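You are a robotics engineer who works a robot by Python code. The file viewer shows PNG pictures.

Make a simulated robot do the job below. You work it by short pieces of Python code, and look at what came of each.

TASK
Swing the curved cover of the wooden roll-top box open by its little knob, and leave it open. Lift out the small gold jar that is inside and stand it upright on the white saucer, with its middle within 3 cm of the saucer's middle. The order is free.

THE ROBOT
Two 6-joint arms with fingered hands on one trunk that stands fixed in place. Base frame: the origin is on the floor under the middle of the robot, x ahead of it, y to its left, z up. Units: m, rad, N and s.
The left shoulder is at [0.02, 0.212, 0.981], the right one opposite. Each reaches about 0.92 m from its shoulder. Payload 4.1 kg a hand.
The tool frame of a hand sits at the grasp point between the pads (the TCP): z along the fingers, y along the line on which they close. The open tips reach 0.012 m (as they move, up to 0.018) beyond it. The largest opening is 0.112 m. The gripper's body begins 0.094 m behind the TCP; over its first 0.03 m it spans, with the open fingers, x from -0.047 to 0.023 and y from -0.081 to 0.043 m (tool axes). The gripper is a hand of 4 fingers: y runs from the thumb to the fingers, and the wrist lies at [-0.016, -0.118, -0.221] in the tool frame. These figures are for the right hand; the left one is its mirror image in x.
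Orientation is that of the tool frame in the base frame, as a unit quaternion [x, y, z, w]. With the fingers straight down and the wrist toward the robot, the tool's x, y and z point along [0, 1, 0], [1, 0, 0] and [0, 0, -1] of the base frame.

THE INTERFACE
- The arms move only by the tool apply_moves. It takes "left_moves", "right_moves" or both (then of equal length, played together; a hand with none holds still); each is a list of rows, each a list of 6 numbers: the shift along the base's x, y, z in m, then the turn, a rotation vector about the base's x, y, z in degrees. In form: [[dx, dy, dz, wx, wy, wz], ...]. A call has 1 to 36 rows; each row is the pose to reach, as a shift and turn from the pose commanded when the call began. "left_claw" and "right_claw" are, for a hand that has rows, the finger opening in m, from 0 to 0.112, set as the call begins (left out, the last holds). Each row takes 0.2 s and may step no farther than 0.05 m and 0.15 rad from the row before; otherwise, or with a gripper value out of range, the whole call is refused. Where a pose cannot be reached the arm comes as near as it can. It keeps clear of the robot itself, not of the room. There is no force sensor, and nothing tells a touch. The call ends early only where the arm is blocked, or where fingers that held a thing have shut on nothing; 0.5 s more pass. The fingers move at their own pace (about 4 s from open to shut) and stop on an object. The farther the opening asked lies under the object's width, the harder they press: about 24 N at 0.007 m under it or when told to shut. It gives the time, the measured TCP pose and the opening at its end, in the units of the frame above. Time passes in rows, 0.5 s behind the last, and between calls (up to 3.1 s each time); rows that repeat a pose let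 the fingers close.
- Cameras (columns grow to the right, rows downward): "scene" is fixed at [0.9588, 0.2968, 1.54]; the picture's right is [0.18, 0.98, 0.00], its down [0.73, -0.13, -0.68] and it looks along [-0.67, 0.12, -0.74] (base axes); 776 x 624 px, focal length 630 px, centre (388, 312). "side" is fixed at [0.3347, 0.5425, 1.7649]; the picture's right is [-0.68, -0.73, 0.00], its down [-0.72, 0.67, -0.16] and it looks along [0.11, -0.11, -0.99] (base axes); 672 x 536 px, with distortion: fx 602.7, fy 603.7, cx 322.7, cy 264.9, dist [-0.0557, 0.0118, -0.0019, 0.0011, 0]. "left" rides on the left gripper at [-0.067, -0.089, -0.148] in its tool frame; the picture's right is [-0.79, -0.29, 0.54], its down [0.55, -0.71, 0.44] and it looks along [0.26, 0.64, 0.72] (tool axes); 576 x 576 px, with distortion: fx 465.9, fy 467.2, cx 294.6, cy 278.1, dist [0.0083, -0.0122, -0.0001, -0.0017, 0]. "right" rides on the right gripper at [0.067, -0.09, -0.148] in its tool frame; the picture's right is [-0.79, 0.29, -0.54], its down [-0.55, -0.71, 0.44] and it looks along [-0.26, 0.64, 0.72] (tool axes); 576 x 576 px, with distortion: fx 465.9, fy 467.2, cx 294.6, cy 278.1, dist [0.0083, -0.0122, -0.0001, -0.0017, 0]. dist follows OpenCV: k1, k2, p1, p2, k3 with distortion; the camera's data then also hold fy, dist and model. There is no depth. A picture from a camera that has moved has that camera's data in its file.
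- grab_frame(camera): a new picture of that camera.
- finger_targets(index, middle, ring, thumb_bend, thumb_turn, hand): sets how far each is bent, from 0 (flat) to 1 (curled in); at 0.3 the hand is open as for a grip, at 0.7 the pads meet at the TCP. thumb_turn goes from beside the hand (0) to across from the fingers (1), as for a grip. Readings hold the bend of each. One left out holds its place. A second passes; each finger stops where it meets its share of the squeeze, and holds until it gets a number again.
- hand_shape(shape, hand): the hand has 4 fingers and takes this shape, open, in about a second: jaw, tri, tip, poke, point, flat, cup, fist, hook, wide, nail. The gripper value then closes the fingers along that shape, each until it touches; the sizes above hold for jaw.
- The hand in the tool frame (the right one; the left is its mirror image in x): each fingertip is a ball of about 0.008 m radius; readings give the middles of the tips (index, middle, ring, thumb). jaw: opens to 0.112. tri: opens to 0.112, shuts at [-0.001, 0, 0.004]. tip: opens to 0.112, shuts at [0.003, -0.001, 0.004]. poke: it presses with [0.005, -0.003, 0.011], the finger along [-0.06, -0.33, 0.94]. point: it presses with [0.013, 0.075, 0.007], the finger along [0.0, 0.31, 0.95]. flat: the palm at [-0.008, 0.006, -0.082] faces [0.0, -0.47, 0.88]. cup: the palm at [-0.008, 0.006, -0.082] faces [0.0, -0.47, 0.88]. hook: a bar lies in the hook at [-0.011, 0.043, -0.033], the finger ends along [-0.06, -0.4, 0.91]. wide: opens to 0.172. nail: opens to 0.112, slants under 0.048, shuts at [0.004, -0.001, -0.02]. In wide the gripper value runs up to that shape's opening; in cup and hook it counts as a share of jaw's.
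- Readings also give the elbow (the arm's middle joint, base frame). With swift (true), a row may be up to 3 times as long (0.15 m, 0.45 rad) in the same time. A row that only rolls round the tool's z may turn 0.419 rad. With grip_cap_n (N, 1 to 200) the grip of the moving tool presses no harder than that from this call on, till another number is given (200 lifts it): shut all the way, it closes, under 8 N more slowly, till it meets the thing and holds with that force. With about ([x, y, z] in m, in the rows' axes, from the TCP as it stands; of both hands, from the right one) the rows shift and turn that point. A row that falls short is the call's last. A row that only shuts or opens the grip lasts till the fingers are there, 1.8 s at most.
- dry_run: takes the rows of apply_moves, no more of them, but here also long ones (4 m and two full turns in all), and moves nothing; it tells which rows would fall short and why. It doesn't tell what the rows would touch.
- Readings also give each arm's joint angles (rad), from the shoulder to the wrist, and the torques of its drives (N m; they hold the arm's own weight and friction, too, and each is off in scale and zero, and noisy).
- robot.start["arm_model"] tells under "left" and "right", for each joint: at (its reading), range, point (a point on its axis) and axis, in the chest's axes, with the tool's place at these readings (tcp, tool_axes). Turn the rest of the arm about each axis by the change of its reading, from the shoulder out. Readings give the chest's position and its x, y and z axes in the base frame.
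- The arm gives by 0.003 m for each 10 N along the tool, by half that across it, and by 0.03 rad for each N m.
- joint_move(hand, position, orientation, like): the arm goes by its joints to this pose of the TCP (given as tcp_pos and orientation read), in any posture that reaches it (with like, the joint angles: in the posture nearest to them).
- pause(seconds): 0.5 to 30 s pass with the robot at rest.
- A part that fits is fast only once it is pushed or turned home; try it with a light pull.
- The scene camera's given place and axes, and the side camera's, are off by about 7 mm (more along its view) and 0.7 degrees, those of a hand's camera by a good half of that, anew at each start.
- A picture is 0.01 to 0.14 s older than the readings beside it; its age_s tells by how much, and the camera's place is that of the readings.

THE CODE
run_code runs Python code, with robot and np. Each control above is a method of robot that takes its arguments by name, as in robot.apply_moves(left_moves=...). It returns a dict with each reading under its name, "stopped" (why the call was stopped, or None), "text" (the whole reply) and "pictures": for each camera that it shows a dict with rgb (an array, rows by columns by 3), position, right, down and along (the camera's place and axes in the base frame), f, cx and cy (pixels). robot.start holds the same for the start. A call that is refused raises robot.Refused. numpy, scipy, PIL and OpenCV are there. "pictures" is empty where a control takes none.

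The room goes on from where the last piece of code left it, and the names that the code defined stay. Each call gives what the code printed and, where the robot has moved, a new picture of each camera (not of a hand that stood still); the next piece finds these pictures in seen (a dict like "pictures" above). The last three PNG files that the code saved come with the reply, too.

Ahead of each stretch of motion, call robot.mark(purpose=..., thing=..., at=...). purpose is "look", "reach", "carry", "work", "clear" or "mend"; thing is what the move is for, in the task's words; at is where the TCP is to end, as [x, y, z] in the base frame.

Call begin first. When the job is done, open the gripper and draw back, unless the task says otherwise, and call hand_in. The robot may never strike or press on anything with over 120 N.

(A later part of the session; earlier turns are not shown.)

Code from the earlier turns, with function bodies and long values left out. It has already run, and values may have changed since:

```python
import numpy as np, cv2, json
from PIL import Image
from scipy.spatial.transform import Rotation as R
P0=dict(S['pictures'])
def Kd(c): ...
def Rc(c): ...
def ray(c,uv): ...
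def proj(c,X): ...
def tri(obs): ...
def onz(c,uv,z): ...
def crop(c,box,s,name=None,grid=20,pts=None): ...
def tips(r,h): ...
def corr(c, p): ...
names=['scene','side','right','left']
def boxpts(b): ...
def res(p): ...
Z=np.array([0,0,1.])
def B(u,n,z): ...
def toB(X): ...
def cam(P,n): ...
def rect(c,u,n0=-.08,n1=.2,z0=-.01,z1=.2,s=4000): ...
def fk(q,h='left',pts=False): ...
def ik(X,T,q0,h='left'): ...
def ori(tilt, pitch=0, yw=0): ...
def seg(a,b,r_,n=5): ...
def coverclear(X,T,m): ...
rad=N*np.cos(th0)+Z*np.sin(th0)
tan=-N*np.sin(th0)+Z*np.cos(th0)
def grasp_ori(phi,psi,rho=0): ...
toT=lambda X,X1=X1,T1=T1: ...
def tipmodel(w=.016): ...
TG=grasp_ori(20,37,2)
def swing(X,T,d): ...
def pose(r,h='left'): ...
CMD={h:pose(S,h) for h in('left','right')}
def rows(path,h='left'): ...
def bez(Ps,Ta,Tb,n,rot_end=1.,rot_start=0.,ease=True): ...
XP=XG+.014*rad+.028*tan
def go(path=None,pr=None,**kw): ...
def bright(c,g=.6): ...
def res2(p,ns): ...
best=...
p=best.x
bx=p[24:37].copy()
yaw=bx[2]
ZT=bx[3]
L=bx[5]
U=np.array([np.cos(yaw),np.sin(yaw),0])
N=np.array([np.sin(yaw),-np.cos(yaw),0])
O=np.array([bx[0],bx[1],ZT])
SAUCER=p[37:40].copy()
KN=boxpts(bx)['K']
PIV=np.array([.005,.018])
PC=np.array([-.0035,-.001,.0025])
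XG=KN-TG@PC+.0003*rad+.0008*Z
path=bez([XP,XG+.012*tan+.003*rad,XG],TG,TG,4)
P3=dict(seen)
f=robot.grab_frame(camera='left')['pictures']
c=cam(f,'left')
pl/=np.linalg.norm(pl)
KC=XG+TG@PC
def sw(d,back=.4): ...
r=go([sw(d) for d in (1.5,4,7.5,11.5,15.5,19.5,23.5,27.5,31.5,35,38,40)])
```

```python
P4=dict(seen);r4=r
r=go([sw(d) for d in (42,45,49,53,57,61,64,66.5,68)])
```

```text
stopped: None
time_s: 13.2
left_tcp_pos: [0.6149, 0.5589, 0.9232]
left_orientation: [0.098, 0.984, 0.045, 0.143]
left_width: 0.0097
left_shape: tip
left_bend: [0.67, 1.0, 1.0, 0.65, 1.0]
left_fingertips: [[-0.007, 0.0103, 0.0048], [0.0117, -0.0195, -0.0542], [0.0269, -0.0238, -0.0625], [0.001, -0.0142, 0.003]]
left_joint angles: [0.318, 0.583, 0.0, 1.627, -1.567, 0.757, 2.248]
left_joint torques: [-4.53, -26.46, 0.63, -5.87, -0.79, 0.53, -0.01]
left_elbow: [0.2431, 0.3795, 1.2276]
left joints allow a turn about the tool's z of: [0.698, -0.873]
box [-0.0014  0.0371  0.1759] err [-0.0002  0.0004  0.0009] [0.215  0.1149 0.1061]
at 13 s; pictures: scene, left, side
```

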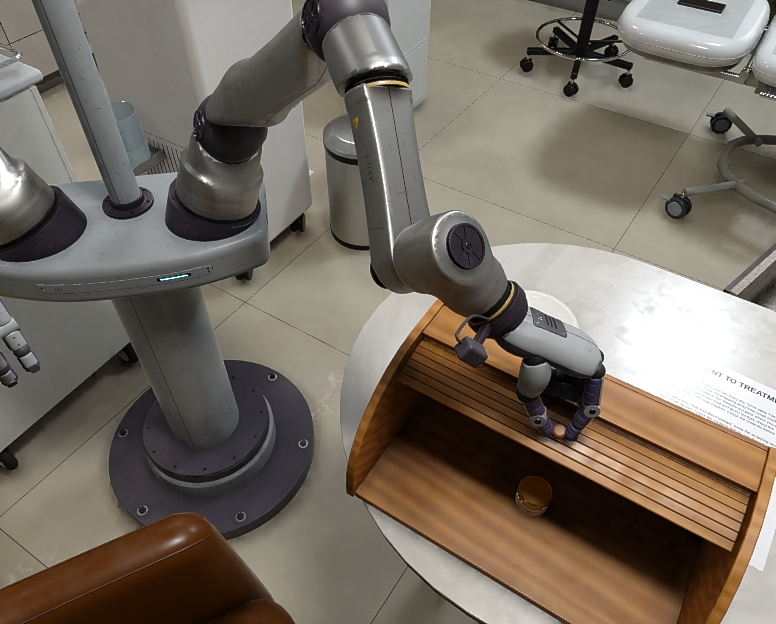

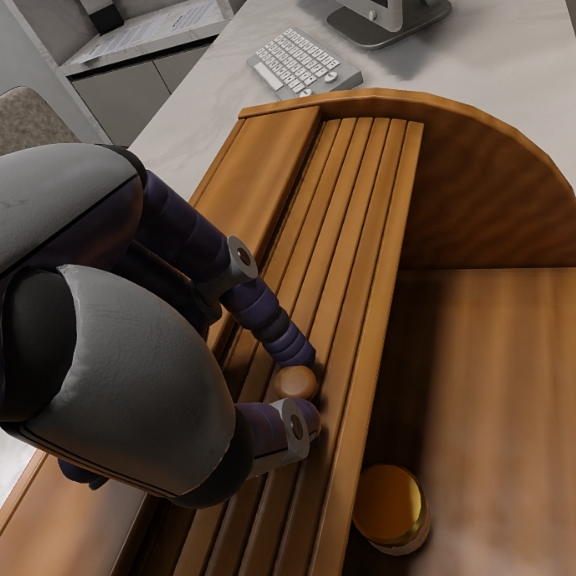

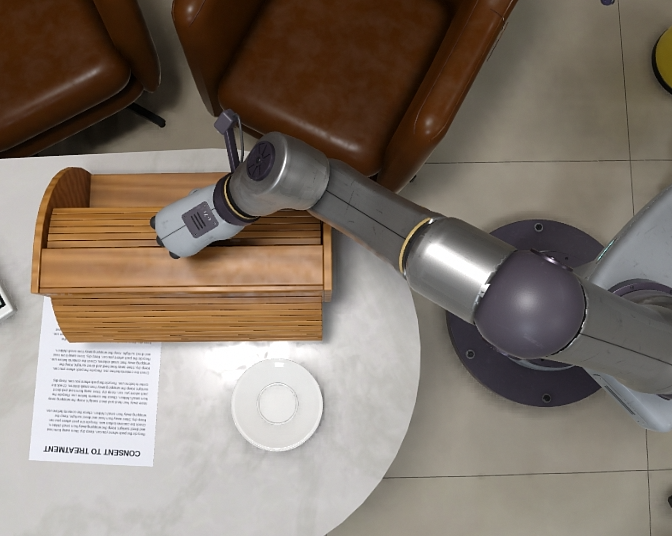

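```python
P5=dict(seen);r5=r
print(toB(tips(r,'left')))
for d in (72,74,76,78):
    X,T=sw(d);print(d,toB(X+np.array([[-.007,.0103,.0048],[-.0077,.0211,.0045],[.001,-.0142,.003],PC])@T.T).round(4).tolist())
crop(bright(cam(P5,'scene')),(505,465,565,525),15,'a.png',10)
crop(bright(cam(P5,'left')),(335,450,450,570),8,'b.png',10)
d=np.abs(P5['scene']['rgb'].astype(int)-P0['scene']['rgb']).astype(np.uint8)
crop(d,(330,270,776,624),2,'c.png')
```

```text
[[ 0.0118  0.0383  0.1744]
 [-0.0365  0.0282  0.2222]
 [-0.0495  0.0163  0.2254]
 [-0.0132  0.0442  0.1711]]
72 [[0.0119, 0.027, 0.1754], [0.0213, 0.0217, 0.1768], [-0.013, 0.0331, 0.1726], [0.0002, 0.0296, 0.1755]]
74 [[0.0119, 0.0214, 0.1761], [0.0213, 0.0162, 0.1773], [-0.013, 0.0276, 0.1735], [0.0002, 0.0241, 0.1763]]
76 [[0.0119, 0.0159, 0.1765], [0.0213, 0.0106, 0.1776], [-0.013, 0.0222, 0.1742], [0.0002, 0.0186, 0.1769]]
78 [[0.0119, 0.0103, 0.1768], [0.0213, 0.005, 0.1778], [-0.013, 0.0167, 0.1747], [0.0002, 0.013, 0.1773]]
at 13 s; pictures: a.png, b.png, c.png
```

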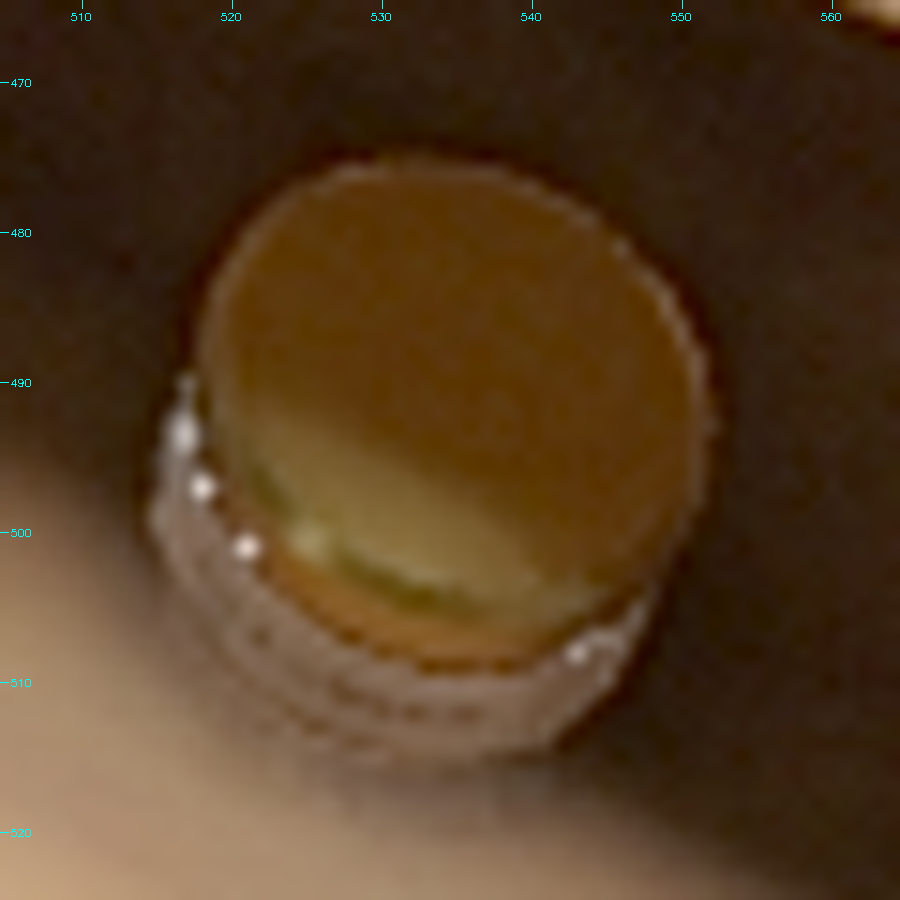

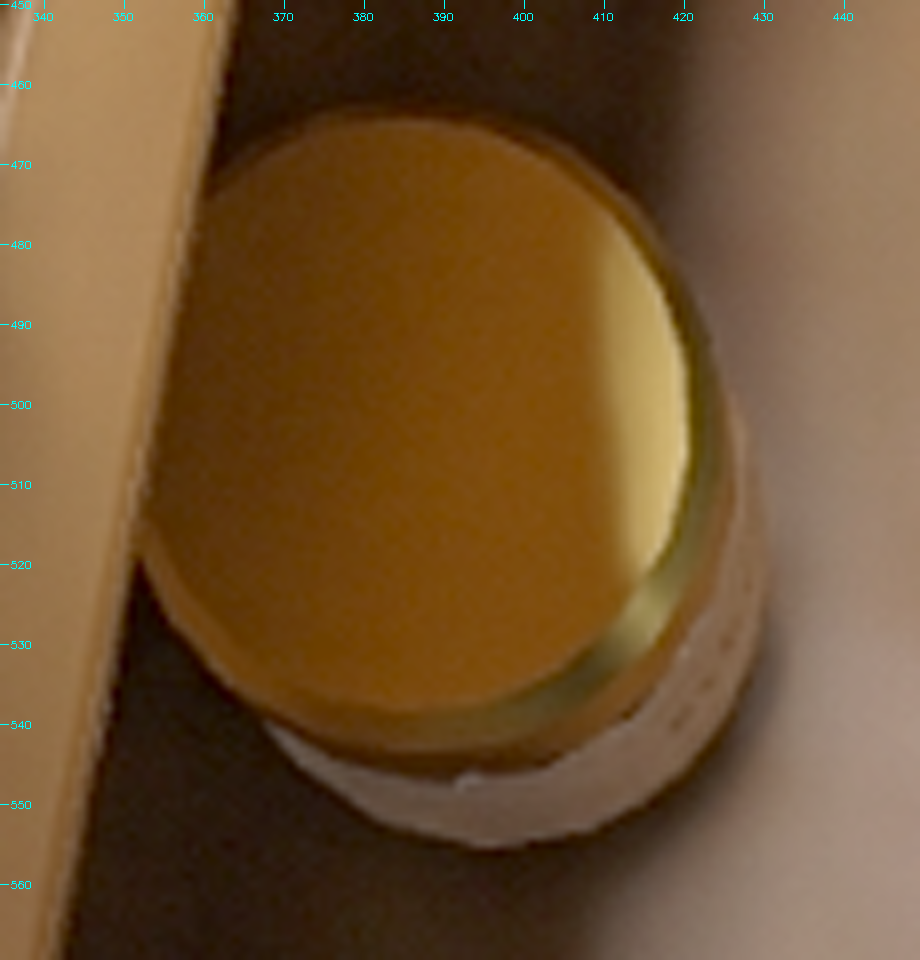

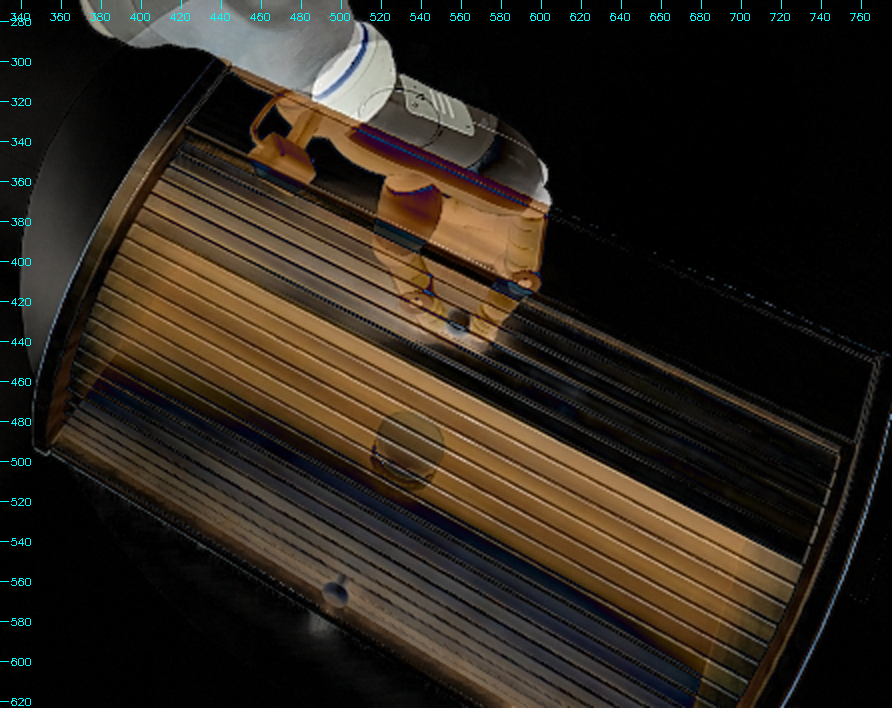

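```python
J,e=tri([(cam(P5,'scene'),(535,490.3)),(cam(P5,'left'),(385.5,501))]);print(J,toB(J),e)
r=go([sw(d) for d in (70,72.5,74.5,76)])
```

```text
[0.6243 0.551  0.7913] [-0.0009  0.0493  0.044 ] [array([ 0.5, -0.2]), array([0.7, 1.1])]
stopped: None
time_s: 14.5
left_tcp_pos: [0.5968, 0.5746, 0.9272]
left_orientation: [0.088, 0.981, 0.011, 0.172]
left_width: 0.0082
left_shape: tip
left_bend: [0.73, 1.0, 1.0, 0.67, 1.0]
left_fingertips: [[-0.0056, 0.0015, 0.0013], [0.0114, -0.0206, -0.0556], [0.0269, -0.0238, -0.0625], [0.0008, -0.0087, 0.0023]]
left_joint angles: [0.38, 0.524, 0.0, 1.67, -1.557, 0.644, 2.265]
left_joint torques: [-4.01, -22.4, 0.68, -5.53, -0.75, -0.15, 0.05]
left_elbow: [0.2199, 0.3942, 1.2401]
left joints allow a turn about the tool's z of: [0.524, -1.047]
box [-0.0021  0.0131  0.1799] err [-0.0008 -0.0015  0.0018] [-0.1619  0.2098  0.1609]
at 15 s; pictures: scene, left, side
```

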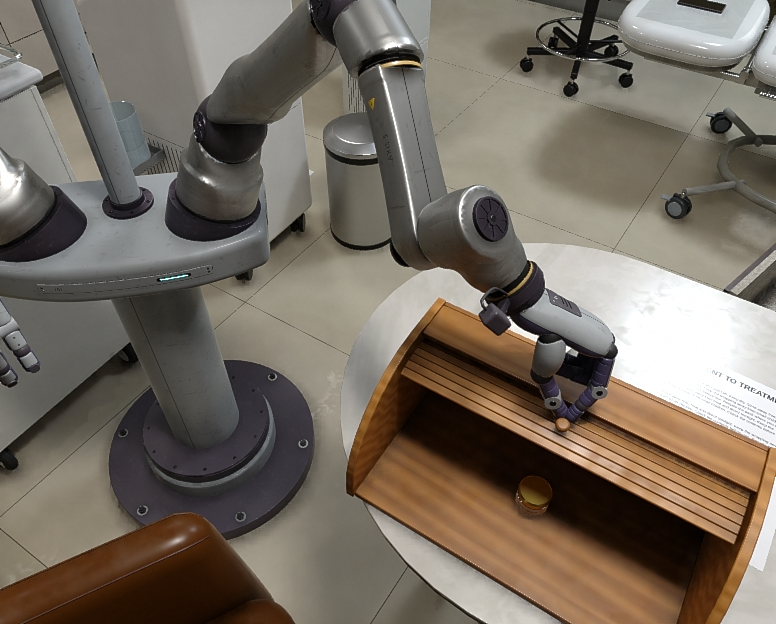

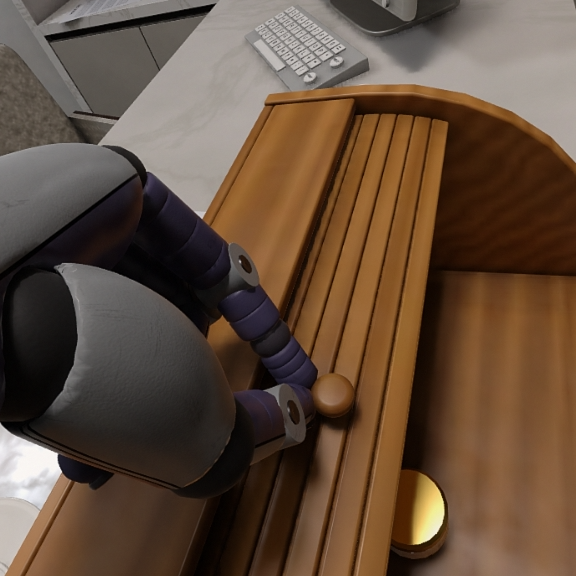

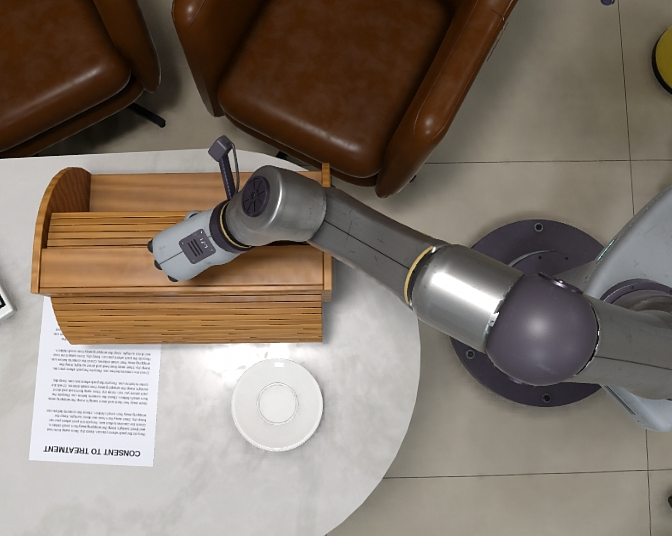

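```python
P6=dict(seen);r6=r
K6,e=tri([(cam(P6,'scene'),(562,424.5)),(cam(P6,'left'),(333.5,395.5))]);k=toB(K6);k0=toB(KN)
ang=lambda k:np.degrees(np.arctan2(k[2]-PIV[1],k[1]-PIV[0]))
print(k,e,ang(k)-ang(k0),np.hypot(*(k[1:]-PIV)),np.hypot(*(k0[1:]-PIV)))
def shift(a,b,box):
    x0,y0,x1,y1=box;g=lambda c:cv2.cvtColor(c['rgb'],cv2.COLOR_RGB2GRAY)[y0:y1,x0:x1].astype(np.float32)
    W=np.eye(2,3,dtype=np.float32);_,W=cv2.findTransformECC(g(a),g(b),W,cv2.MOTION_TRANSLATION);return W[:,2].round(2)
for nm,P in (('P3',P3),('P4',P4),('P5',P5),('P6',P6)):
    print(nm,shift(P0['scene'],P['scene'],(748,436,776,470)),shift(P0['scene'],P['scene'],(425,296,460,322)),shift(P0['side'],P['side'],(22,270,42,300)))
print(toB(tips(r,'left')))
crop(bright(cam(P6,'scene')),(500,380,620,530),7,'a.png',10)
Image.fromarray(rect(bright(cam(P6,'left')),L/2-.001)).save('b.png')
Image.fromarray(rect(bright(cam(P6,'scene')),-L/2)).save('c.png')
```

```text
[-0.0013  0.0321  0.1747] [array([-0.3,  0.2]), array([-0.8, -1. ])] 71.36780866007113 0.15905960506384834 0.15902639938104346
P3 [0.01 0.01] [ 0.01 -0.03] [-0.01 -0.  ]
P4 [-0.28  0.07] [ 0.31 -0.42] [ 0.27 -0.02]
Traceback (most recent call last):
  File "code26", line 10, in <module>
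    print(nm,shift(P0['scene'],P['scene'],(748,436,776,470)),shift(P0['scene'],P['scene'],(425,296,460,322)),shift(P0['side'],P['side'],(22,270,42,300)))
                                                             ~~~~~^^^^^^^^^^^^^^^^^^^^^^^^^^^^^^^^^^^^^^^^^^
  File "code26", line 8, in shift
    W=np.eye(2,3,dtype=np.float32);_,W=cv2.findTransformECC(g(a),g(b),W,cv2.MOTION_TRANSLATION);return W[:,2].round(2)
                                       ~~~~~~~~~~~~~~~~~~~~^^^^^^^^^^^^^^^^^^^^^^^^^^^^^^^^^^^^
cv2.error: OpenCV(4.12.0) /io/opencv/modules/video/src/ecc.cpp:589: error: (-7:Iterations do not converge) The algorithm stopped before its convergence. The correlation is going to be minimized. Images may be uncorrelated or non-overlapped in function 'findTransformECC'
at 15 s; pictures: none, as the robot has not moved
```

```python
for nm,P in (('P5',P5),('P6',P6)):
    print(nm,shift(P0['scene'],P['scene'],(748,436,776,470)),shift(P0['scene'],P['scene'],(338,470,356,505)),shift(P0['side'],P['side'],(22,270,42,300)))
print(toB(tips(r,'left')))
crop(bright(cam(P6,'scene')),(500,380,620,530),7,'a.png',10)
Image.fromarray(rect(bright(cam(P5,'left')),L/2)).save('b.png')
Image.fromarray(rect(bright(cam(P6,'scene')),-L/2)).save('c.png')
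```

```text
P5 [-0.61  0.01] [-0.6  -1.55] [ 0.48 -0.67]
P6 [-0.54  0.21] [-0.59 -1.49] [ 0.68 -0.24]
[[ 0.0023  0.0171  0.1806]
 [-0.0374  0.0008  0.2273]
 [-0.0492 -0.0117  0.2284]
 [-0.0092  0.0177  0.177 ]]
at 15 s; pictures: a.png, b.png, c.png
```

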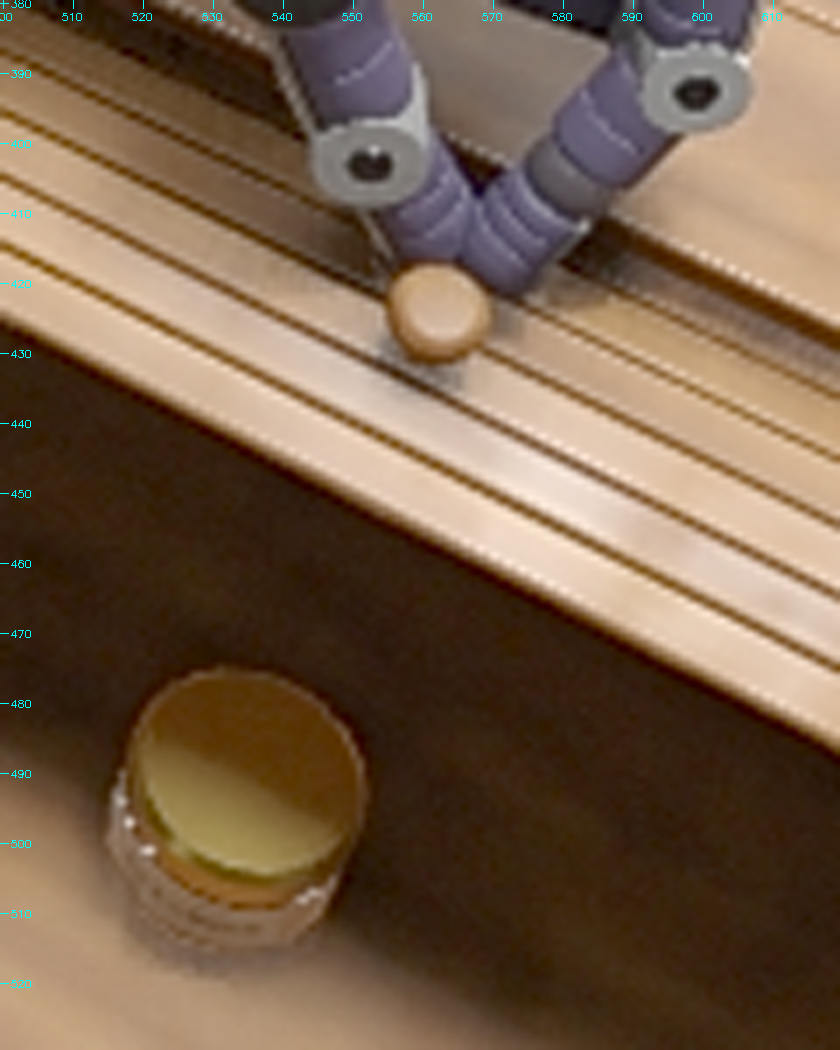

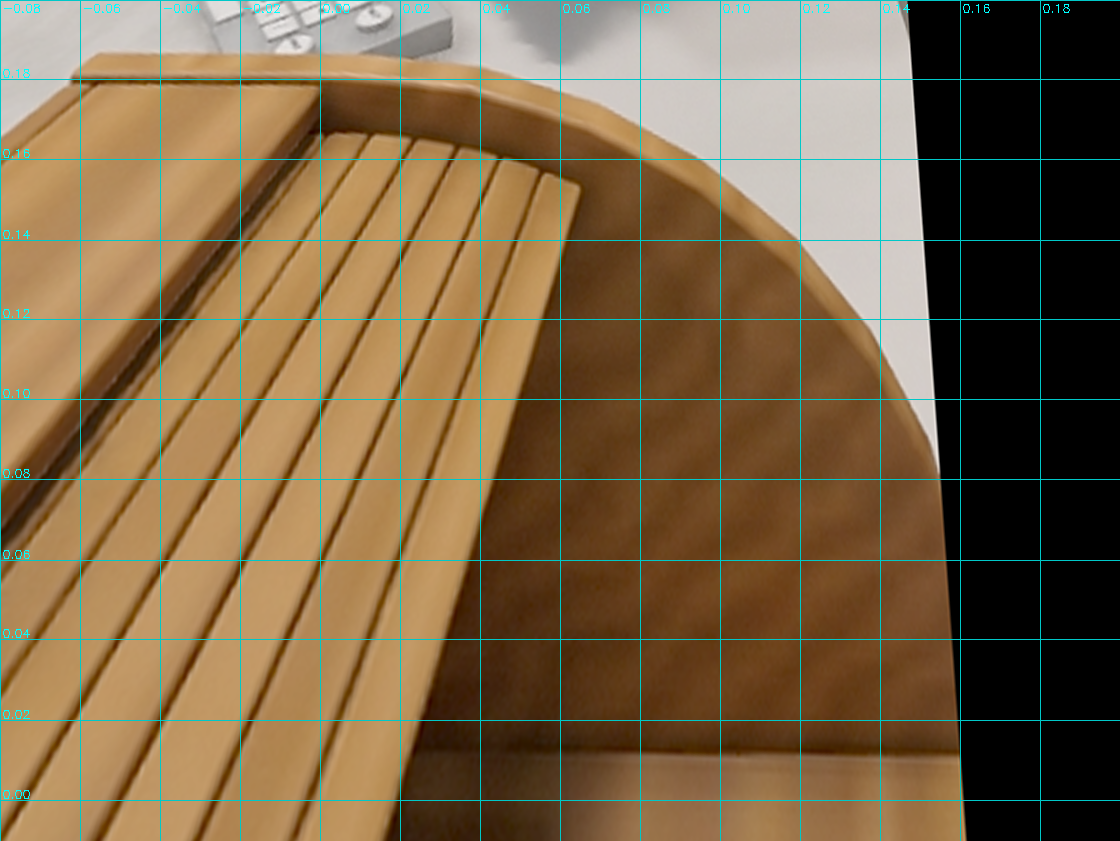

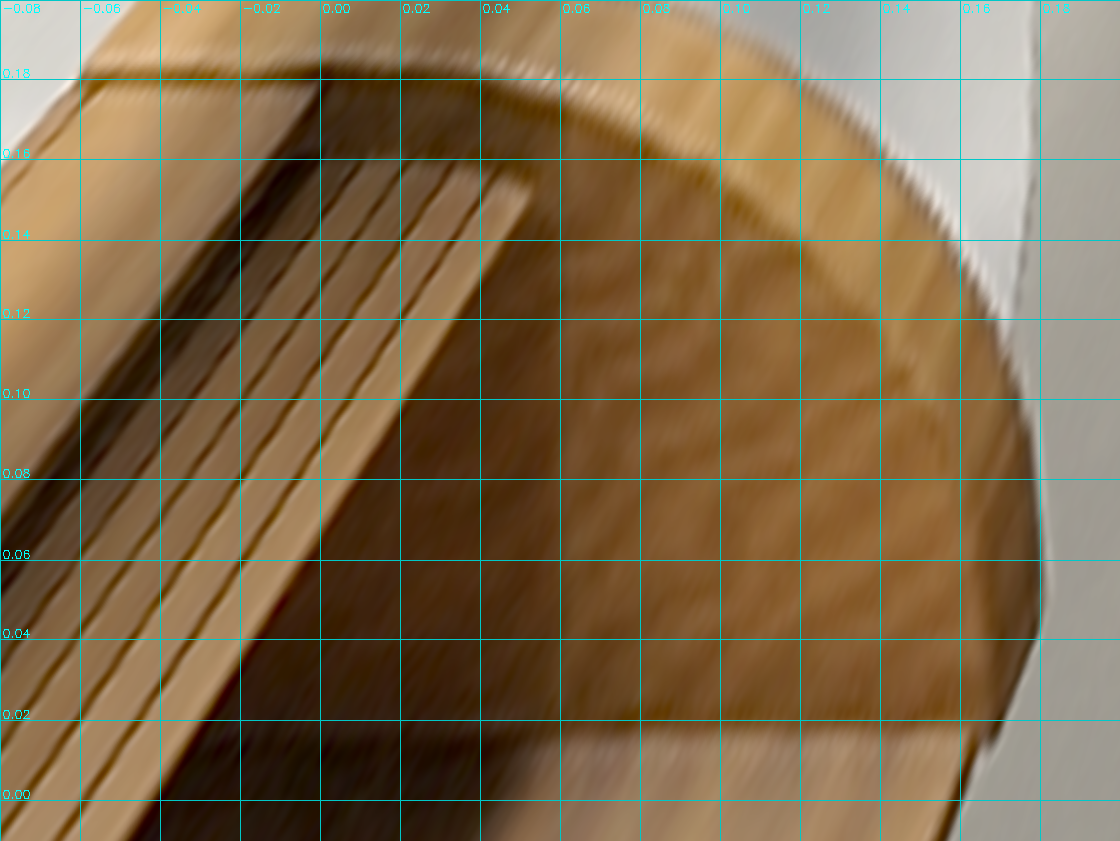

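```python
def circ(C,r_,z,n=24):
    a=np.linspace(0,2*np.pi,n,endpoint=False);return np.c_[C[0]+r_*np.cos(a),C[1]+r_*np.sin(a),np.full(n,z)]
cy=np.vstack([circ(J,.0222,ZT+.043),circ(J,.0225,ZT+.013)])
c=cam(P5,'scene');a=crop(bright(c),(505,465,565,525),12,None,10,proj(c,cy))
c=cam(P5,'left');b=crop(bright(c),(335,450,455,570),6,None,10,proj(c,cy))
Image.fromarray(np.hstack([a,b])).save('a.png')
Rz=lambda d:R.from_euler('z',d,degrees=True).as_matrix()
JG=np.array([J[0],J[1],ZT+.032])
print(SAUCER,toB(SAUCER))
for tilt in (35,40,45):
  for yz in (-15,-8,0,8,15):
    T=Rz(yz)@ori(tilt);X=JG-T@[.001,0,.002];q,e=ik(X,T,np.array([.15,1.3,0,.8,-1.3,1.1,1.]))
    E=np.array([B(u,.056,.15) for u in np.linspace(-.2,.1,61)]);Et=(E-X)@T
    print(tilt,yz,q.round(2),round(e,4),'edge in tool at y=.04,-.06,-.12',[Et[np.argmin(abs(Et[:,1]-y))].round(3).tolist() for y in(.04,-.06,-.12)])
SG=np.array([SAUCER[0],SAUCER[1],ZT+.025])
for yz in (0,-15,-30,-45,-60,-75,-90):
    T=Rz(yz)@ori(40);q,e=ik(SG,T,np.array([.6,.9,0,1.8,-1.3,1.1,1.8]))
    print(yz,q.round(2),round(e,4),'cam',toB(SG+T@[-.067,-.089,-.148]).round(3),'wrist',toB(fk(q,pts=True)[2][5]).round(3),fk(q,pts=True)[2][[3,5]].round(3).tolist())
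```

```text
[0.332  0.6505 0.7501] [-0.1245 -0.2336  0.0027]
35 -15 [ 0.31  0.96  0.    1.41 -1.71  0.89  1.31] 0.0 edge in tool at y=.04,-.06,-.12 [[0.072, 0.041, -0.092], [0.05, -0.06, -0.108], [0.037, -0.118, -0.117]]
35 -8 [ 0.28  1.02  0.    1.29 -1.58  0.98  1.28] 0.0 edge in tool at y=.04,-.06,-.12 [[0.068, 0.041, -0.095], [0.056, -0.058, -0.103], [0.049, -0.122, -0.108]]
35 0 [ 0.25  1.1   0.    1.11 -1.45  1.1   1.22] 0.0 edge in tool at y=.04,-.06,-.12 [[0.063, 0.041, -0.099], [0.063, -0.059, -0.099], [0.063, -0.119, -0.099]]
35 8 [ 0.24  1.21  0.    0.85 -1.33  1.24  1.14] 0.0 edge in tool at y=.04,-.06,-.12 [[0.059, 0.04, -0.102], [0.07, -0.059, -0.094], [0.077, -0.119, -0.089]]
35 15 [ 0.23  1.39  0.    0.43 -1.24  1.39  0.98] 0.0038 edge in tool at y=.04,-.06,-.12 [[0.055, 0.038, -0.104], [0.076, -0.059, -0.09], [0.09, -0.122, -0.08]]
40 -15 [ 0.29  1.    0.    1.38 -1.73  0.97  1.28] 0.0 edge in tool at y=.04,-.06,-.12 [[0.08, 0.041, -0.086], [0.059, -0.06, -0.103], [0.047, -0.118, -0.113]]
40 -8 [ 0.26  1.06  0.    1.24 -1.6   1.06  1.23] 0.0 edge in tool at y=.04,-.06,-.12 [[0.076, 0.041, -0.089], [0.065, -0.058, -0.098], [0.058, -0.122, -0.104]]
40 0 [ 0.24  1.16  0.    1.02 -1.46  1.18  1.15] 0.0 edge in tool at y=.04,-.06,-.12 [[0.072, 0.041, -0.093], [0.072, -0.059, -0.093], [0.072, -0.119, -0.093]]
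40 8 [ 0.23  1.33  0.    0.64 -1.33  1.33  1.  ] 0.0 edge in tool at y=.04,-.06,-.12 [[0.067, 0.04, -0.096], [0.078, -0.059, -0.087], [0.084, -0.119, -0.082]]
40 15 [ 0.22  1.41  0.    0.43 -1.29  1.41  0.96] 0.0113 edge in tool at y=.04,-.06,-.12 [[0.064, 0.038, -0.099], [0.084, -0.059, -0.083], [0.096, -0.122, -0.072]]
45 -15 [ 0.28  1.04  0.    1.34 -1.75  1.05  1.25] 0.0 edge in tool at y=.04,-.06,-.12 [[0.087, 0.041, -0.079], [0.068, -0.06, -0.098], [0.057, -0.118, -0.109]]
45 -8 [ 0.25  1.11  0.    1.18 -1.61  1.14  1.18] 0.0 edge in tool at y=.04,-.06,-.12 [[0.084, 0.041, -0.082], [0.074, -0.058, -0.092], [0.067, -0.122, -0.098]]
45 0 [ 0.23  1.23  0.    0.92 -1.47  1.25  1.08] 0.0 edge in tool at y=.04,-.06,-.12 [[0.08, 0.041, -0.086], [0.08, -0.059, -0.086], [0.08, -0.119, -0.086]]
45 8 [ 0.22  1.44  0.    0.43 -1.36  1.4   0.87] 0.0044 edge in tool at y=.04,-.06,-.12 [[0.076, 0.04, -0.09], [0.086, -0.059, -0.08], [0.091, -0.119, -0.074]]
45 15 [ 0.22  1.43  0.    0.43 -1.34  1.44  0.94] 0.0186 edge in tool at y=.04,-.06,-.12 [[0.072, 0.038, -0.094], [0.091, -0.059, -0.075], [0.102, -0.122, -0.063]]
0 [ 0.76  0.57  0.    2.19 -2.22  1.01  1.87] 0.0 cam [-0.214 -0.087  0.095] wrist [-0.243 -0.104  0.205] [[0.189, 0.462, 1.202], [0.348, 0.476, 0.953]]
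-15 [ 0.88  0.52  0.    2.26 -2.61  0.93  1.9 ] 0.0 cam [-0.248 -0.115  0.095] wrist [-0.272 -0.139  0.205] [[0.158, 0.475, 1.209], [0.302, 0.478, 0.953]]
-30 [ 0.96  0.5   0.    2.25 -2.86  0.83  1.86] 0.0143 cam [-0.275 -0.151  0.095] wrist [-0.282 -0.162  0.21 ] [[0.139, 0.479, 1.214], [0.279, 0.486, 0.957]]
-45 [ 0.95  0.47  0.    2.2  -2.86  0.66  1.67] 0.0486 cam [-0.291 -0.193  0.095] wrist [-0.268 -0.163  0.225] [[0.137, 0.474, 1.221], [0.287, 0.497, 0.972]]
-60 [ 0.96  0.44  0.    2.12 -2.86  0.4   1.45] 0.0789 cam [-0.296 -0.237  0.095] wrist [-0.247 -0.173  0.245] [[0.13, 0.469, 1.229], [0.295, 0.52, 0.993]]
-75 [ 1.09  0.45  0.    2.25 -0.9  -0.71 -0.95] 0.0 cam [-0.289 -0.282  0.095] wrist [-0.28  -0.314  0.205] [[0.11, 0.483, 1.223], [0.167, 0.59, 0.953]]
-90 [ 1.23  0.48  0.    2.14 -1.44 -0.76 -0.73] 0.0 cam [-0.271 -0.323  0.095] wrist [-0.254 -0.352  0.205] [[0.089, 0.5, 1.209], [0.157, 0.635, 0.953]]
at 15 s; pictures: a.png
```

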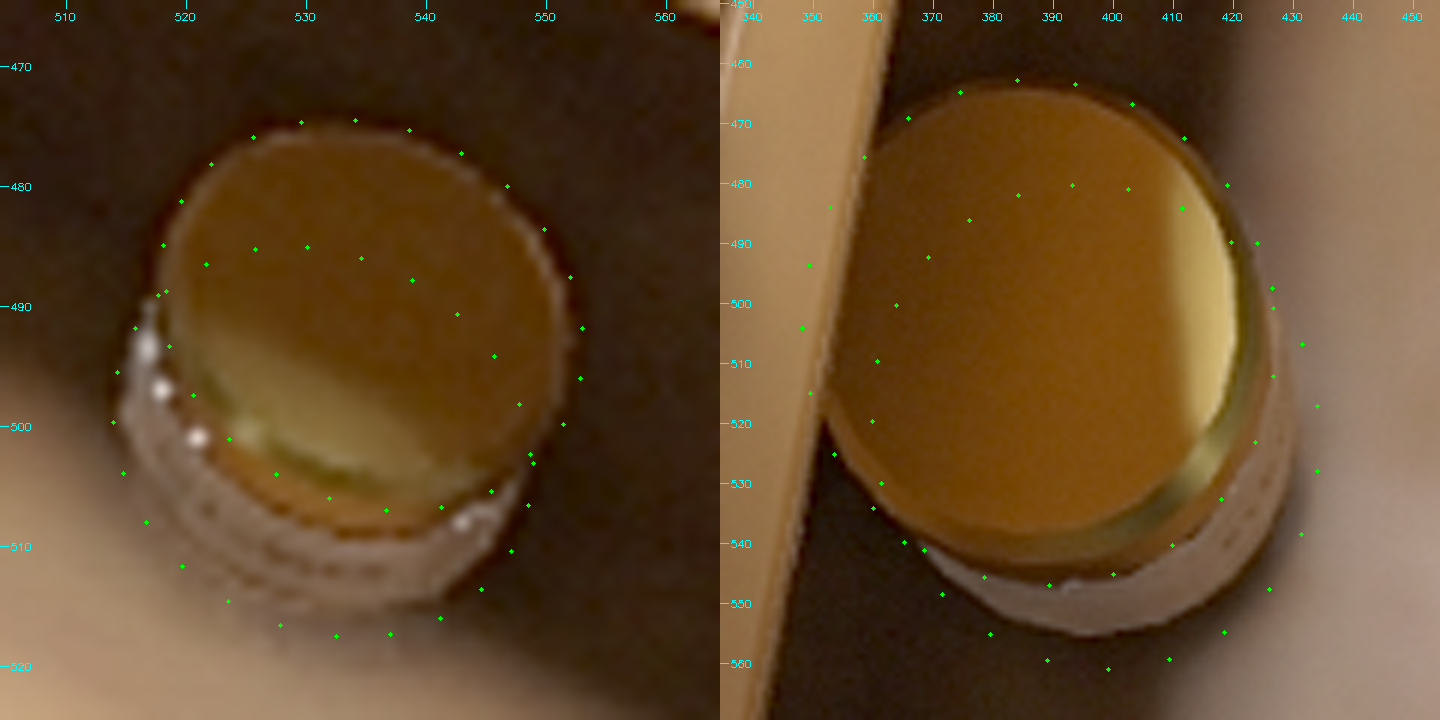

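```python
def handmodel(w):
    m=tipmodel(w)
    m['palm']=np.array(seg([.036,.028,-.092],[.034,-.04,-.13],.018)+seg([-.01,.028,-.092],[-.005,-.04,-.13],.018))
    m['wrist']=np.array(seg([.016,-.055,-.137],[.016,-.09,-.184],.037)+[[.016,-.118,-.221,.058]])
    m['cam']=np.array([[-.07,-.097,-.157,.026]]+seg([-.07,-.097,-.157],[0,-.07,-.155],.012)+seg([-.075,-.11,-.175],[-.02,-.1,-.19],.012))
    return m
def sdbox(b,lo,hi):
    d=np.maximum(np.array(lo)-b,b-np.array(hi));return np.linalg.norm(np.maximum(d,0),axis=1)+np.minimum(d.max(1),0)
def sdf(Xw):
    b=toB(Xw);u,n,z=b.T
    a=np.arctan2(z-PIV[1],n-PIV[0])%(2*np.pi);ac=np.clip(np.where(a>5,0,a),np.radians(69),np.radians(167))
    cov=np.sqrt((n-PIV[0]-.144*np.cos(ac))**2+(z-PIV[1]-.144*np.sin(ac))**2+np.maximum(abs(u)-.2,0)**2)-.004
    top=sdbox(b,[-.214,-.066,.168],[.214,0,.178]);back=sdbox(b,[-.214,-.066,0],[.214,-.057,.178]);fl=sdbox(b,[-.214,-.066,0],[.214,.165,.013])
    d2=np.where(n>0,np.hypot(n,np.maximum(z-.012,0))-.167,np.hypot(np.maximum(-.066-n,0),np.maximum(z-.178,0)))
    wall=np.hypot(np.maximum(d2,0),np.maximum(abs(abs(u)-.208)-.0065,0))
    kn=np.linalg.norm(b-toB(K6),axis=1)-.008
    return np.min([cov,top,back,fl,wall,kn,z],0)
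def clear(X,T,w,jar=None):
    m=handmodel(w)
    o={k:round(float((sdf(X+v[:,:3]@T.T)-v[:,3]).min())*1000) for k,v in m.items()}
    if jar is not None: o['jar']=round(float(sdf((X+T@jar)[None]).min()-.027)*1000)
    return o
PJ=np.array([-.004,-.001,.003])
def jori(tilt,lev,yz): return Rz(yz)@R.from_rotvec(N*np.radians(lev)).as_matrix()@ori(tilt)
JG=np.array([J[0],J[1],ZT+.031]);SG=np.array([SAUCER[0],SAUCER[1],ZT+.024])
for tilt in (33,38,43):
  for lev in (0,6):
    T=jori(tilt,lev,-4);X=JG-T@PJ;q,e=ik(X,T,np.array([.15,1.3,0,.8,-1.3,1.1,1.]))
    print('G',tilt,lev,q.round(2),round(e,4),clear(X,T,.065),(toB(O+T@[-.0085,.058,.0025])*1000).round(1))
    for yz in (-10,-18,-25):
        T=jori(tilt,lev,yz);X=SG-T@PJ;q,e=ik(X,T,np.array([.8,.55,0,2.2,-2.3,1.,1.8]))
        print('    P',yz,q.round(2),round(e,4),clear(X,T,.06))
```

```text
G 33 0 [ 0.28  1.02  0.    1.24 -1.51  1.01  1.27] 0.0 {'index': 5, 'idx2': 38, 'mid': 45, 'ring': 11, 'thumb': 11, 'th2': 29, 'palm': -1, 'wrist': 8, 'cam': 56} [57.4  9.8 -6.7]
    P -10 [ 0.9   0.48  0.    2.22 -2.55  0.8   1.96] 0.0 {'index': 11, 'idx2': 34, 'mid': 51, 'ring': 66, 'thumb': 17, 'th2': 35, 'palm': 30, 'wrist': 47, 'cam': 15}
    P -18 [ 0.96  0.47  0.    2.22 -2.78  0.73  1.99] 0.0 {'index': 11, 'idx2': 32, 'mid': 51, 'ring': 66, 'thumb': 17, 'th2': 35, 'palm': 28, 'wrist': 55, 'cam': 35}
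    P -25 [ 0.99  0.46  0.    2.2  -2.86  0.67  1.96] 0.0088 {'index': 11, 'idx2': 30, 'mid': 51, 'ring': 66, 'thumb': 17, 'th2': 35, 'palm': 27, 'wrist': 62, 'cam': 52}
G 33 6 [ 0.29  1.    0.    1.36 -1.69  1.02  1.49] 0.0 {'index': 10, 'idx2': 42, 'mid': 43, 'ring': 8, 'thumb': 7, 'th2': 24, 'palm': -2, 'wrist': 6, 'cam': 54} [57.8  9.9 -0.6]
    P -10 [ 0.93  0.5   0.    2.27 -2.71  0.91  2.11] 0.0 {'index': 16, 'idx2': 36, 'mid': 49, 'ring': 63, 'thumb': 13, 'th2': 31, 'palm': 32, 'wrist': 45, 'cam': 24}
    P -18 [ 0.98  0.48  0.    2.26 -2.86  0.85  2.1 ] 0.0057 {'index': 16, 'idx2': 35, 'mid': 49, 'ring': 63, 'thumb': 13, 'th2': 31, 'palm': 31, 'wrist': 55, 'cam': 42}
    P -25 [ 0.97  0.47  0.    2.24 -2.86  0.79  2.02] 0.0223 {'index': 16, 'idx2': 35, 'mid': 49, 'ring': 63, 'thumb': 13, 'th2': 31, 'palm': 32, 'wrist': 64, 'cam': 58}
G 38 0 [ 0.26  1.08  0.    1.17 -1.52  1.09  1.21] 0.0 {'index': 5, 'idx2': 36, 'mid': 44, 'ring': 17, 'thumb': 11, 'th2': 28, 'palm': 8, 'wrist': 18, 'cam': 66} [57.5  9.2 -7.2]
    P -10 [ 0.85  0.52  0.    2.24 -2.5   0.91  1.9 ] 0.0 {'index': 11, 'idx2': 27, 'mid': 50, 'ring': 66, 'thumb': 17, 'th2': 34, 'palm': 22, 'wrist': 31, 'cam': 15}
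    P -18 [ 0.93  0.49  0.    2.25 -2.71  0.85  1.92] 0.0 {'index': 11, 'idx2': 24, 'mid': 50, 'ring': 66, 'thumb': 17, 'th2': 34, 'palm': 20, 'wrist': 43, 'cam': 33}
    P -25 [ 0.97  0.48  0.    2.24 -2.86  0.8   1.93] 0.0038 {'index': 11, 'idx2': 23, 'mid': 50, 'ring': 64, 'thumb': 17, 'th2': 34, 'palm': 20, 'wrist': 51, 'cam': 49}
G 38 6 [ 0.27  1.05  0.    1.3  -1.68  1.1   1.42] 0.0 {'index': 9, 'idx2': 40, 'mid': 43, 'ring': 14, 'thumb': 7, 'th2': 23, 'palm': 7, 'wrist': 18, 'cam': 65} [57.9  9.2 -1.1]
    P -10 [ 0.89  0.53  0.    2.29 -2.63  1.02  2.05] 0.0 {'index': 15, 'idx2': 29, 'mid': 49, 'ring': 64, 'thumb': 14, 'th2': 30, 'palm': 24, 'wrist': 33, 'cam': 24}
    P -18 [ 0.96  0.51  0.    2.29 -2.85  0.97  2.06] 0.0 {'index': 15, 'idx2': 28, 'mid': 49, 'ring': 64, 'thumb': 14, 'th2': 30, 'palm': 23, 'wrist': 43, 'cam': 41}
    P -25 [ 0.96  0.5   0.    2.28 -2.86  0.92  1.99] 0.0163 {'index': 15, 'idx2': 27, 'mid': 49, 'ring': 64, 'thumb': 14, 'th2': 30, 'palm': 24, 'wrist': 53, 'cam': 56}
G 43 0 [ 0.25  1.13  0.    1.1  -1.53  1.16  1.16] 0.0 {'index': 5, 'idx2': 33, 'mid': 43, 'ring': 24, 'thumb': 12, 'th2': 26, 'palm': 17, 'wrist': 29, 'cam': 70} [57.5  8.6 -7.6]
    P -10 [ 0.82  0.55  0.    2.25 -2.45  1.02  1.86] 0.0 {'index': 11, 'idx2': 19, 'mid': 49, 'ring': 61, 'thumb': 18, 'th2': 25, 'palm': 14, 'wrist': 17, 'cam': 17}
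    P -18 [ 0.89  0.53  0.    2.27 -2.66  0.98  1.87] 0.0 {'index': 11, 'idx2': 17, 'mid': 49, 'ring': 58, 'thumb': 18, 'th2': 30, 'palm': 13, 'wrist': 31, 'cam': 35}
    P -25 [ 0.96  0.51  0.    2.28 -2.85  0.93  1.89] 0.0 {'index': 11, 'idx2': 17, 'mid': 49, 'ring': 56, 'thumb': 18, 'th2': 32, 'palm': 13, 'wrist': 40, 'cam': 49}
G 43 6 [ 0.25  1.1   0.    1.23 -1.67  1.18  1.36] 0.0 {'index': 9, 'idx2': 37, 'mid': 41, 'ring': 22, 'thumb': 8, 'th2': 22, 'palm': 15, 'wrist': 29, 'cam': 61} [58.   8.6 -1.5]
    P -10 [ 0.85  0.57  0.    2.29 -2.56  1.13  1.99] 0.0 {'index': 15, 'idx2': 22, 'mid': 47, 'ring': 64, 'thumb': 14, 'th2': 24, 'palm': 16, 'wrist': 21, 'cam': 23}
    P -18 [ 0.93  0.55  0.    2.31 -2.78  1.09  2.  ] 0.0 {'index': 15, 'idx2': 20, 'mid': 47, 'ring': 62, 'thumb': 14, 'th2': 28, 'palm': 16, 'wrist': 32, 'cam': 41}
    P -25 [ 0.95  0.54  0.    2.31 -2.86  1.05  1.96] 0.0106 {'index': 15, 'idx2': 20, 'mid': 47, 'ring': 61, 'thumb': 14, 'th2': 28, 'palm': 16, 'wrist': 42, 'cam': 55}
at 15 s; pictures: none, as the robot has not moved
```

```python
TJ=jori(42,3,-1);XJ=JG-TJ@PJ
Xc,Tc=CMD['left']
up=[(Xc+np.array([0,0,h])-.001*N,Tc) for h in (.006,.016,.028)]
XPJ=XJ-.045*TJ[:,2]-.004*U
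p2=bez([up[-1][0],B(-.01,.08,.235),B(-.04,.135,.17),B(-.02,.105,.095),XPJ],Tc,TJ,14,1.)
def check(path,w,q,jar=None):
    for X,T in path:
        q,e=ik(X,T,q);c=clear(X,T,w,jar);k=min(c,key=c.get)
        print(toB(X).round(3),q.round(2),round(e,4),k,c[k],'palm',c['palm'],'cam',c['cam'],c.get('jar'))
    return q
check(up+p2+[(XJ,TJ)],.066,np.array(r['left_joint angles']))
print(robot.dry_run(left_moves=rows(up+p2+[(XJ,TJ)]))['text'])
```

```text
[-0.001  0.014  0.184] [ 0.38  0.52  0.    1.67 -1.55  0.65  2.26] 0.0 index 0 palm 64 cam 136 None
[-0.001  0.014  0.194] [ 0.37  0.51  0.    1.66 -1.51  0.66  2.22] 0.0 index 10 palm 74 cam 146 None
[-0.001  0.014  0.206] [ 0.35  0.5   0.    1.64 -1.47  0.67  2.17] 0.0 index 22 palm 86 cam 158 None
[-0.002  0.021  0.209] [ 0.33  0.51  0.    1.6  -1.42  0.71  2.1 ] 0.0 index 25 palm 91 cam 163 None
[-0.004  0.031  0.211] [ 0.29  0.54  0.    1.55 -1.38  0.77  2.01] 0.0 index 32 palm 97 cam 169 None
[-0.007  0.045  0.212] [ 0.25  0.58  0.    1.49 -1.34  0.84  1.91] 0.0 index 37 palm 102 cam 177 None
[-0.011  0.061  0.209] [ 0.2   0.63  0.    1.42 -1.31  0.92  1.81] 0.0 index 36 palm 101 cam 184 None
[-0.016  0.078  0.201] [ 0.17  0.69  0.    1.35 -1.29  0.99  1.73] 0.0 index 39 palm 96 cam 185 None
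[-0.02   0.091  0.187] [ 0.14  0.76  0.    1.29 -1.3   1.05  1.64] 0.0 index 34 palm 89 cam 179 None
[-0.023  0.101  0.169] [ 0.12  0.83  0.    1.23 -1.31  1.11  1.56] 0.0 index 32 palm 81 cam 170 None
[-0.023  0.105  0.149] [ 0.12  0.9   0.    1.18 -1.33  1.15  1.48] 0.0 index 36 palm 73 cam 159 None
[-0.022  0.105  0.129] [ 0.12  0.96  0.    1.13 -1.35  1.18  1.41] 0.0 ring 27 palm 66 cam 148 None
[-0.02   0.102  0.111] [ 0.13  1.02  0.    1.09 -1.38  1.21  1.34] 0.0 ring 19 palm 59 cam 138 None
[-0.016  0.096  0.096] [ 0.14  1.07  0.    1.05 -1.41  1.22  1.27] 0.0 ring 16 palm 50 cam 129 None
[-0.012  0.09   0.083] [ 0.16  1.11  0.    1.02 -1.44  1.24  1.21] 0.0 ring 18 palm 43 cam 121 None
[-0.009  0.083  0.075] [ 0.17  1.14  0.    1.   -1.46  1.25  1.17] 0.0 ring 20 palm 39 cam 113 None
[-0.006  0.078  0.069] [ 0.18  1.15  0.    0.99 -1.48  1.25  1.14] 0.0 ring 22 palm 36 cam 107 None
[-0.     0.048  0.036] [ 0.24  1.14  0.    1.1  -1.55  1.19  1.24] 0.0 index 7 palm 13 cam 70 None
every row is in reach
left fingertips at the last pose, as now bent (base frame): [[0.628, 0.551, 0.778], [0.629, 0.517, 0.829], [0.621, 0.518, 0.846], [0.618, 0.547, 0.782]]
at 15 s; pictures: scene, side
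```

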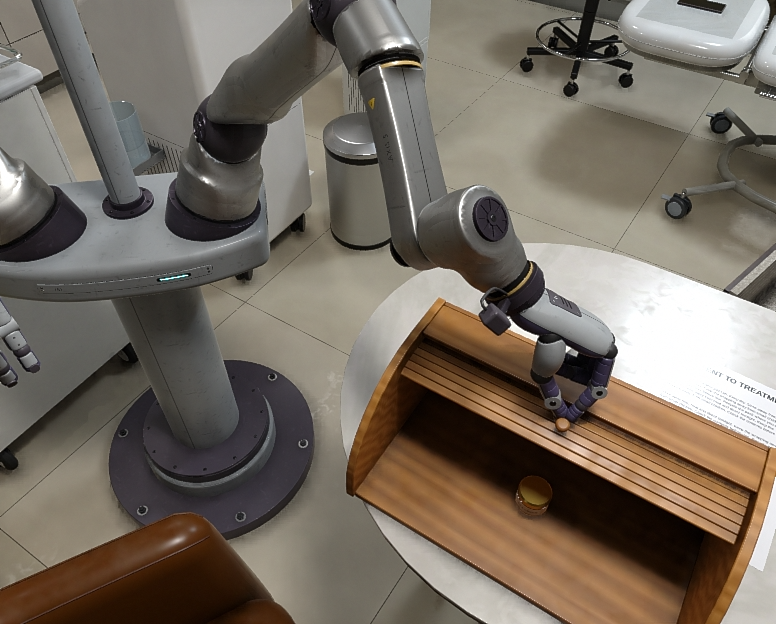

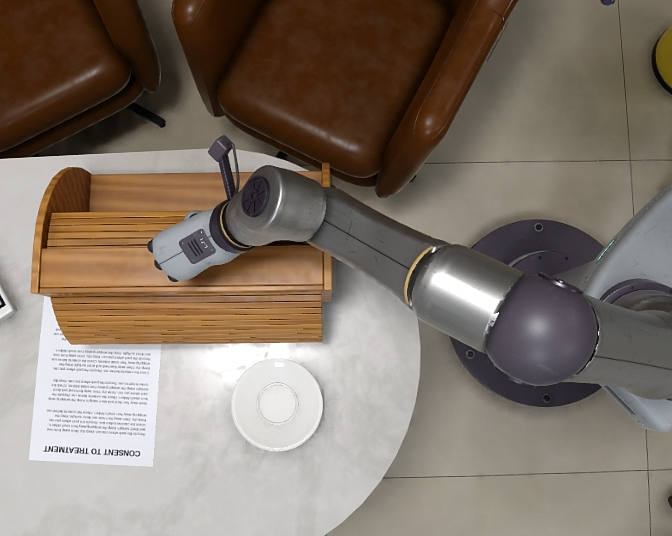

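```python
p2=bez([up[-1][0],B(-.005,.04,.245),B(-.045,.155,.18),B(-.02,.108,.095),XPJ],Tc,TJ,14,1.)
robot.mark(purpose='reach',thing='small gold jar',at=XJ.round(4).tolist())
r=go(up+p2,left_claw=.066)
```

```text
stopped: None
time_s: 18.5
left_tcp_pos: [0.6416, 0.5282, 0.8156]
left_orientation: [0.338, 0.87, 0.157, -0.323]
left_width: 0.064
left_shape: tip
left_bend: [0.47, 0.91, 0.94, 0.48, 1.0]
left_fingertips: [[-0.0099, 0.0391, 0.0046], [0.0107, -0.0159, -0.0346], [0.0267, -0.0218, -0.0448], [0.0, -0.0426, 0.0029]]
left_joint angles: [0.18, 1.15, 0.0, 1.0, -1.485, 1.246, 1.148]
left_joint torques: [-6.08, -30.03, 0.69, -5.59, -0.99, 0.68, -0.01]
left_elbow: [0.3662, 0.3141, 1.0717]
left joints allow a turn about the tool's z of: [0.873, -0.349]
box [-0.0061  0.0775  0.0683] err [ 0.0004 -0.001  -0.0011] [ 0.1161 -0.1179 -0.234 ]
at 18 s; pictures: scene, left, side
```

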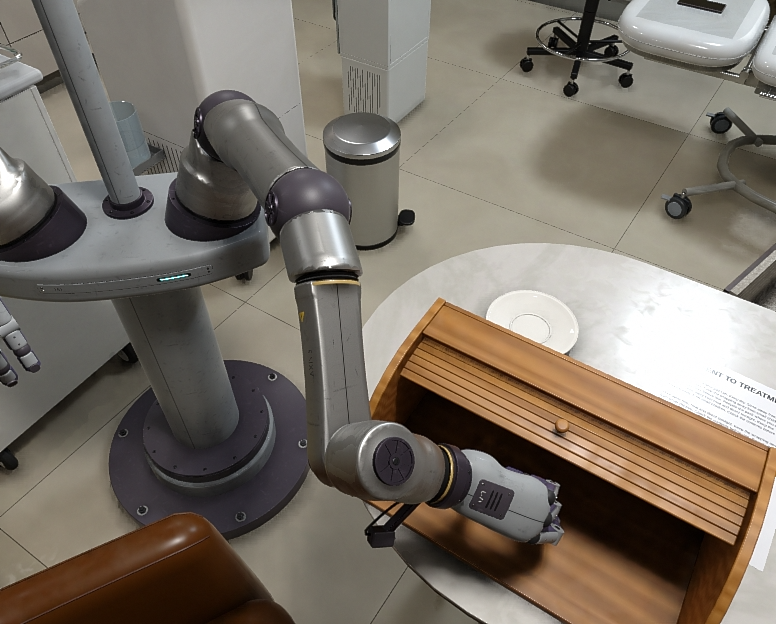

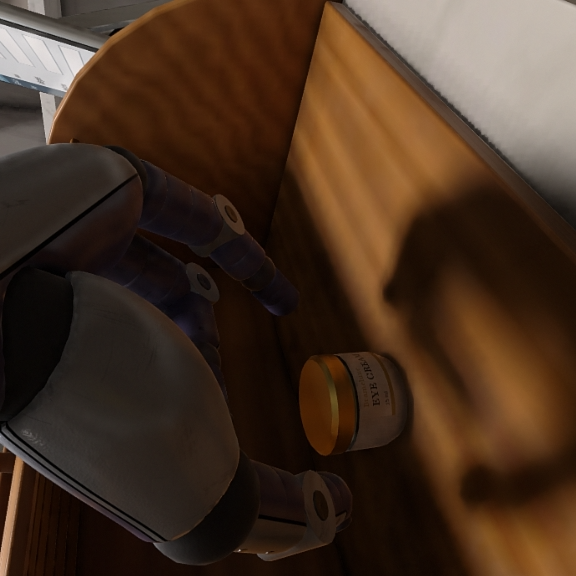

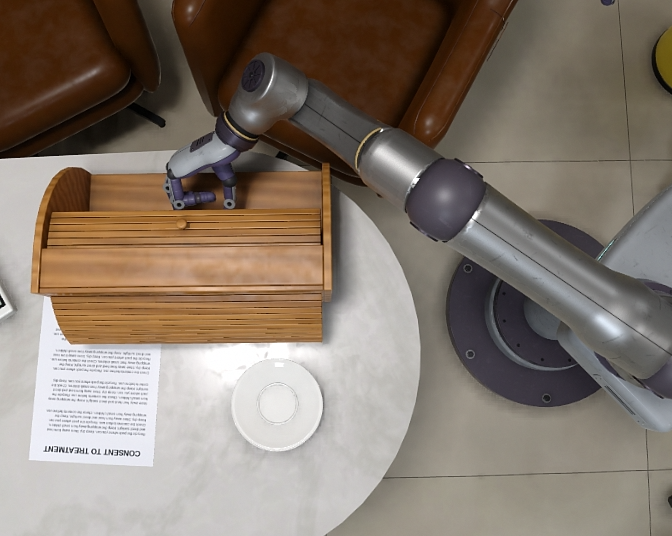

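```python
P7=dict(seen);r7=r
c=cam(P7,'left')
J2,e=tri([(cam(P6,'scene'),(535,490.3)),(cam(P5,'left'),(385.5,501)),(c,(316.5,406))]);print(toB(J2),e)
cy=np.vstack([circ(J2,.0195,J2[2]),circ(J2,.0215,ZT+.012)])
crop(bright(c),(270,330,430,480),6,'a.png',20,proj(c,cy))
Image.fromarray(rect(bright(c),L/2)).save('b.png')
```

```text
[-0.0013  0.0499  0.0459] [array([ 0.3, -0.6]), array([1. , 0.8]), array([ 0.5, -0.7])]
at 18 s; pictures: a.png, b.png
```

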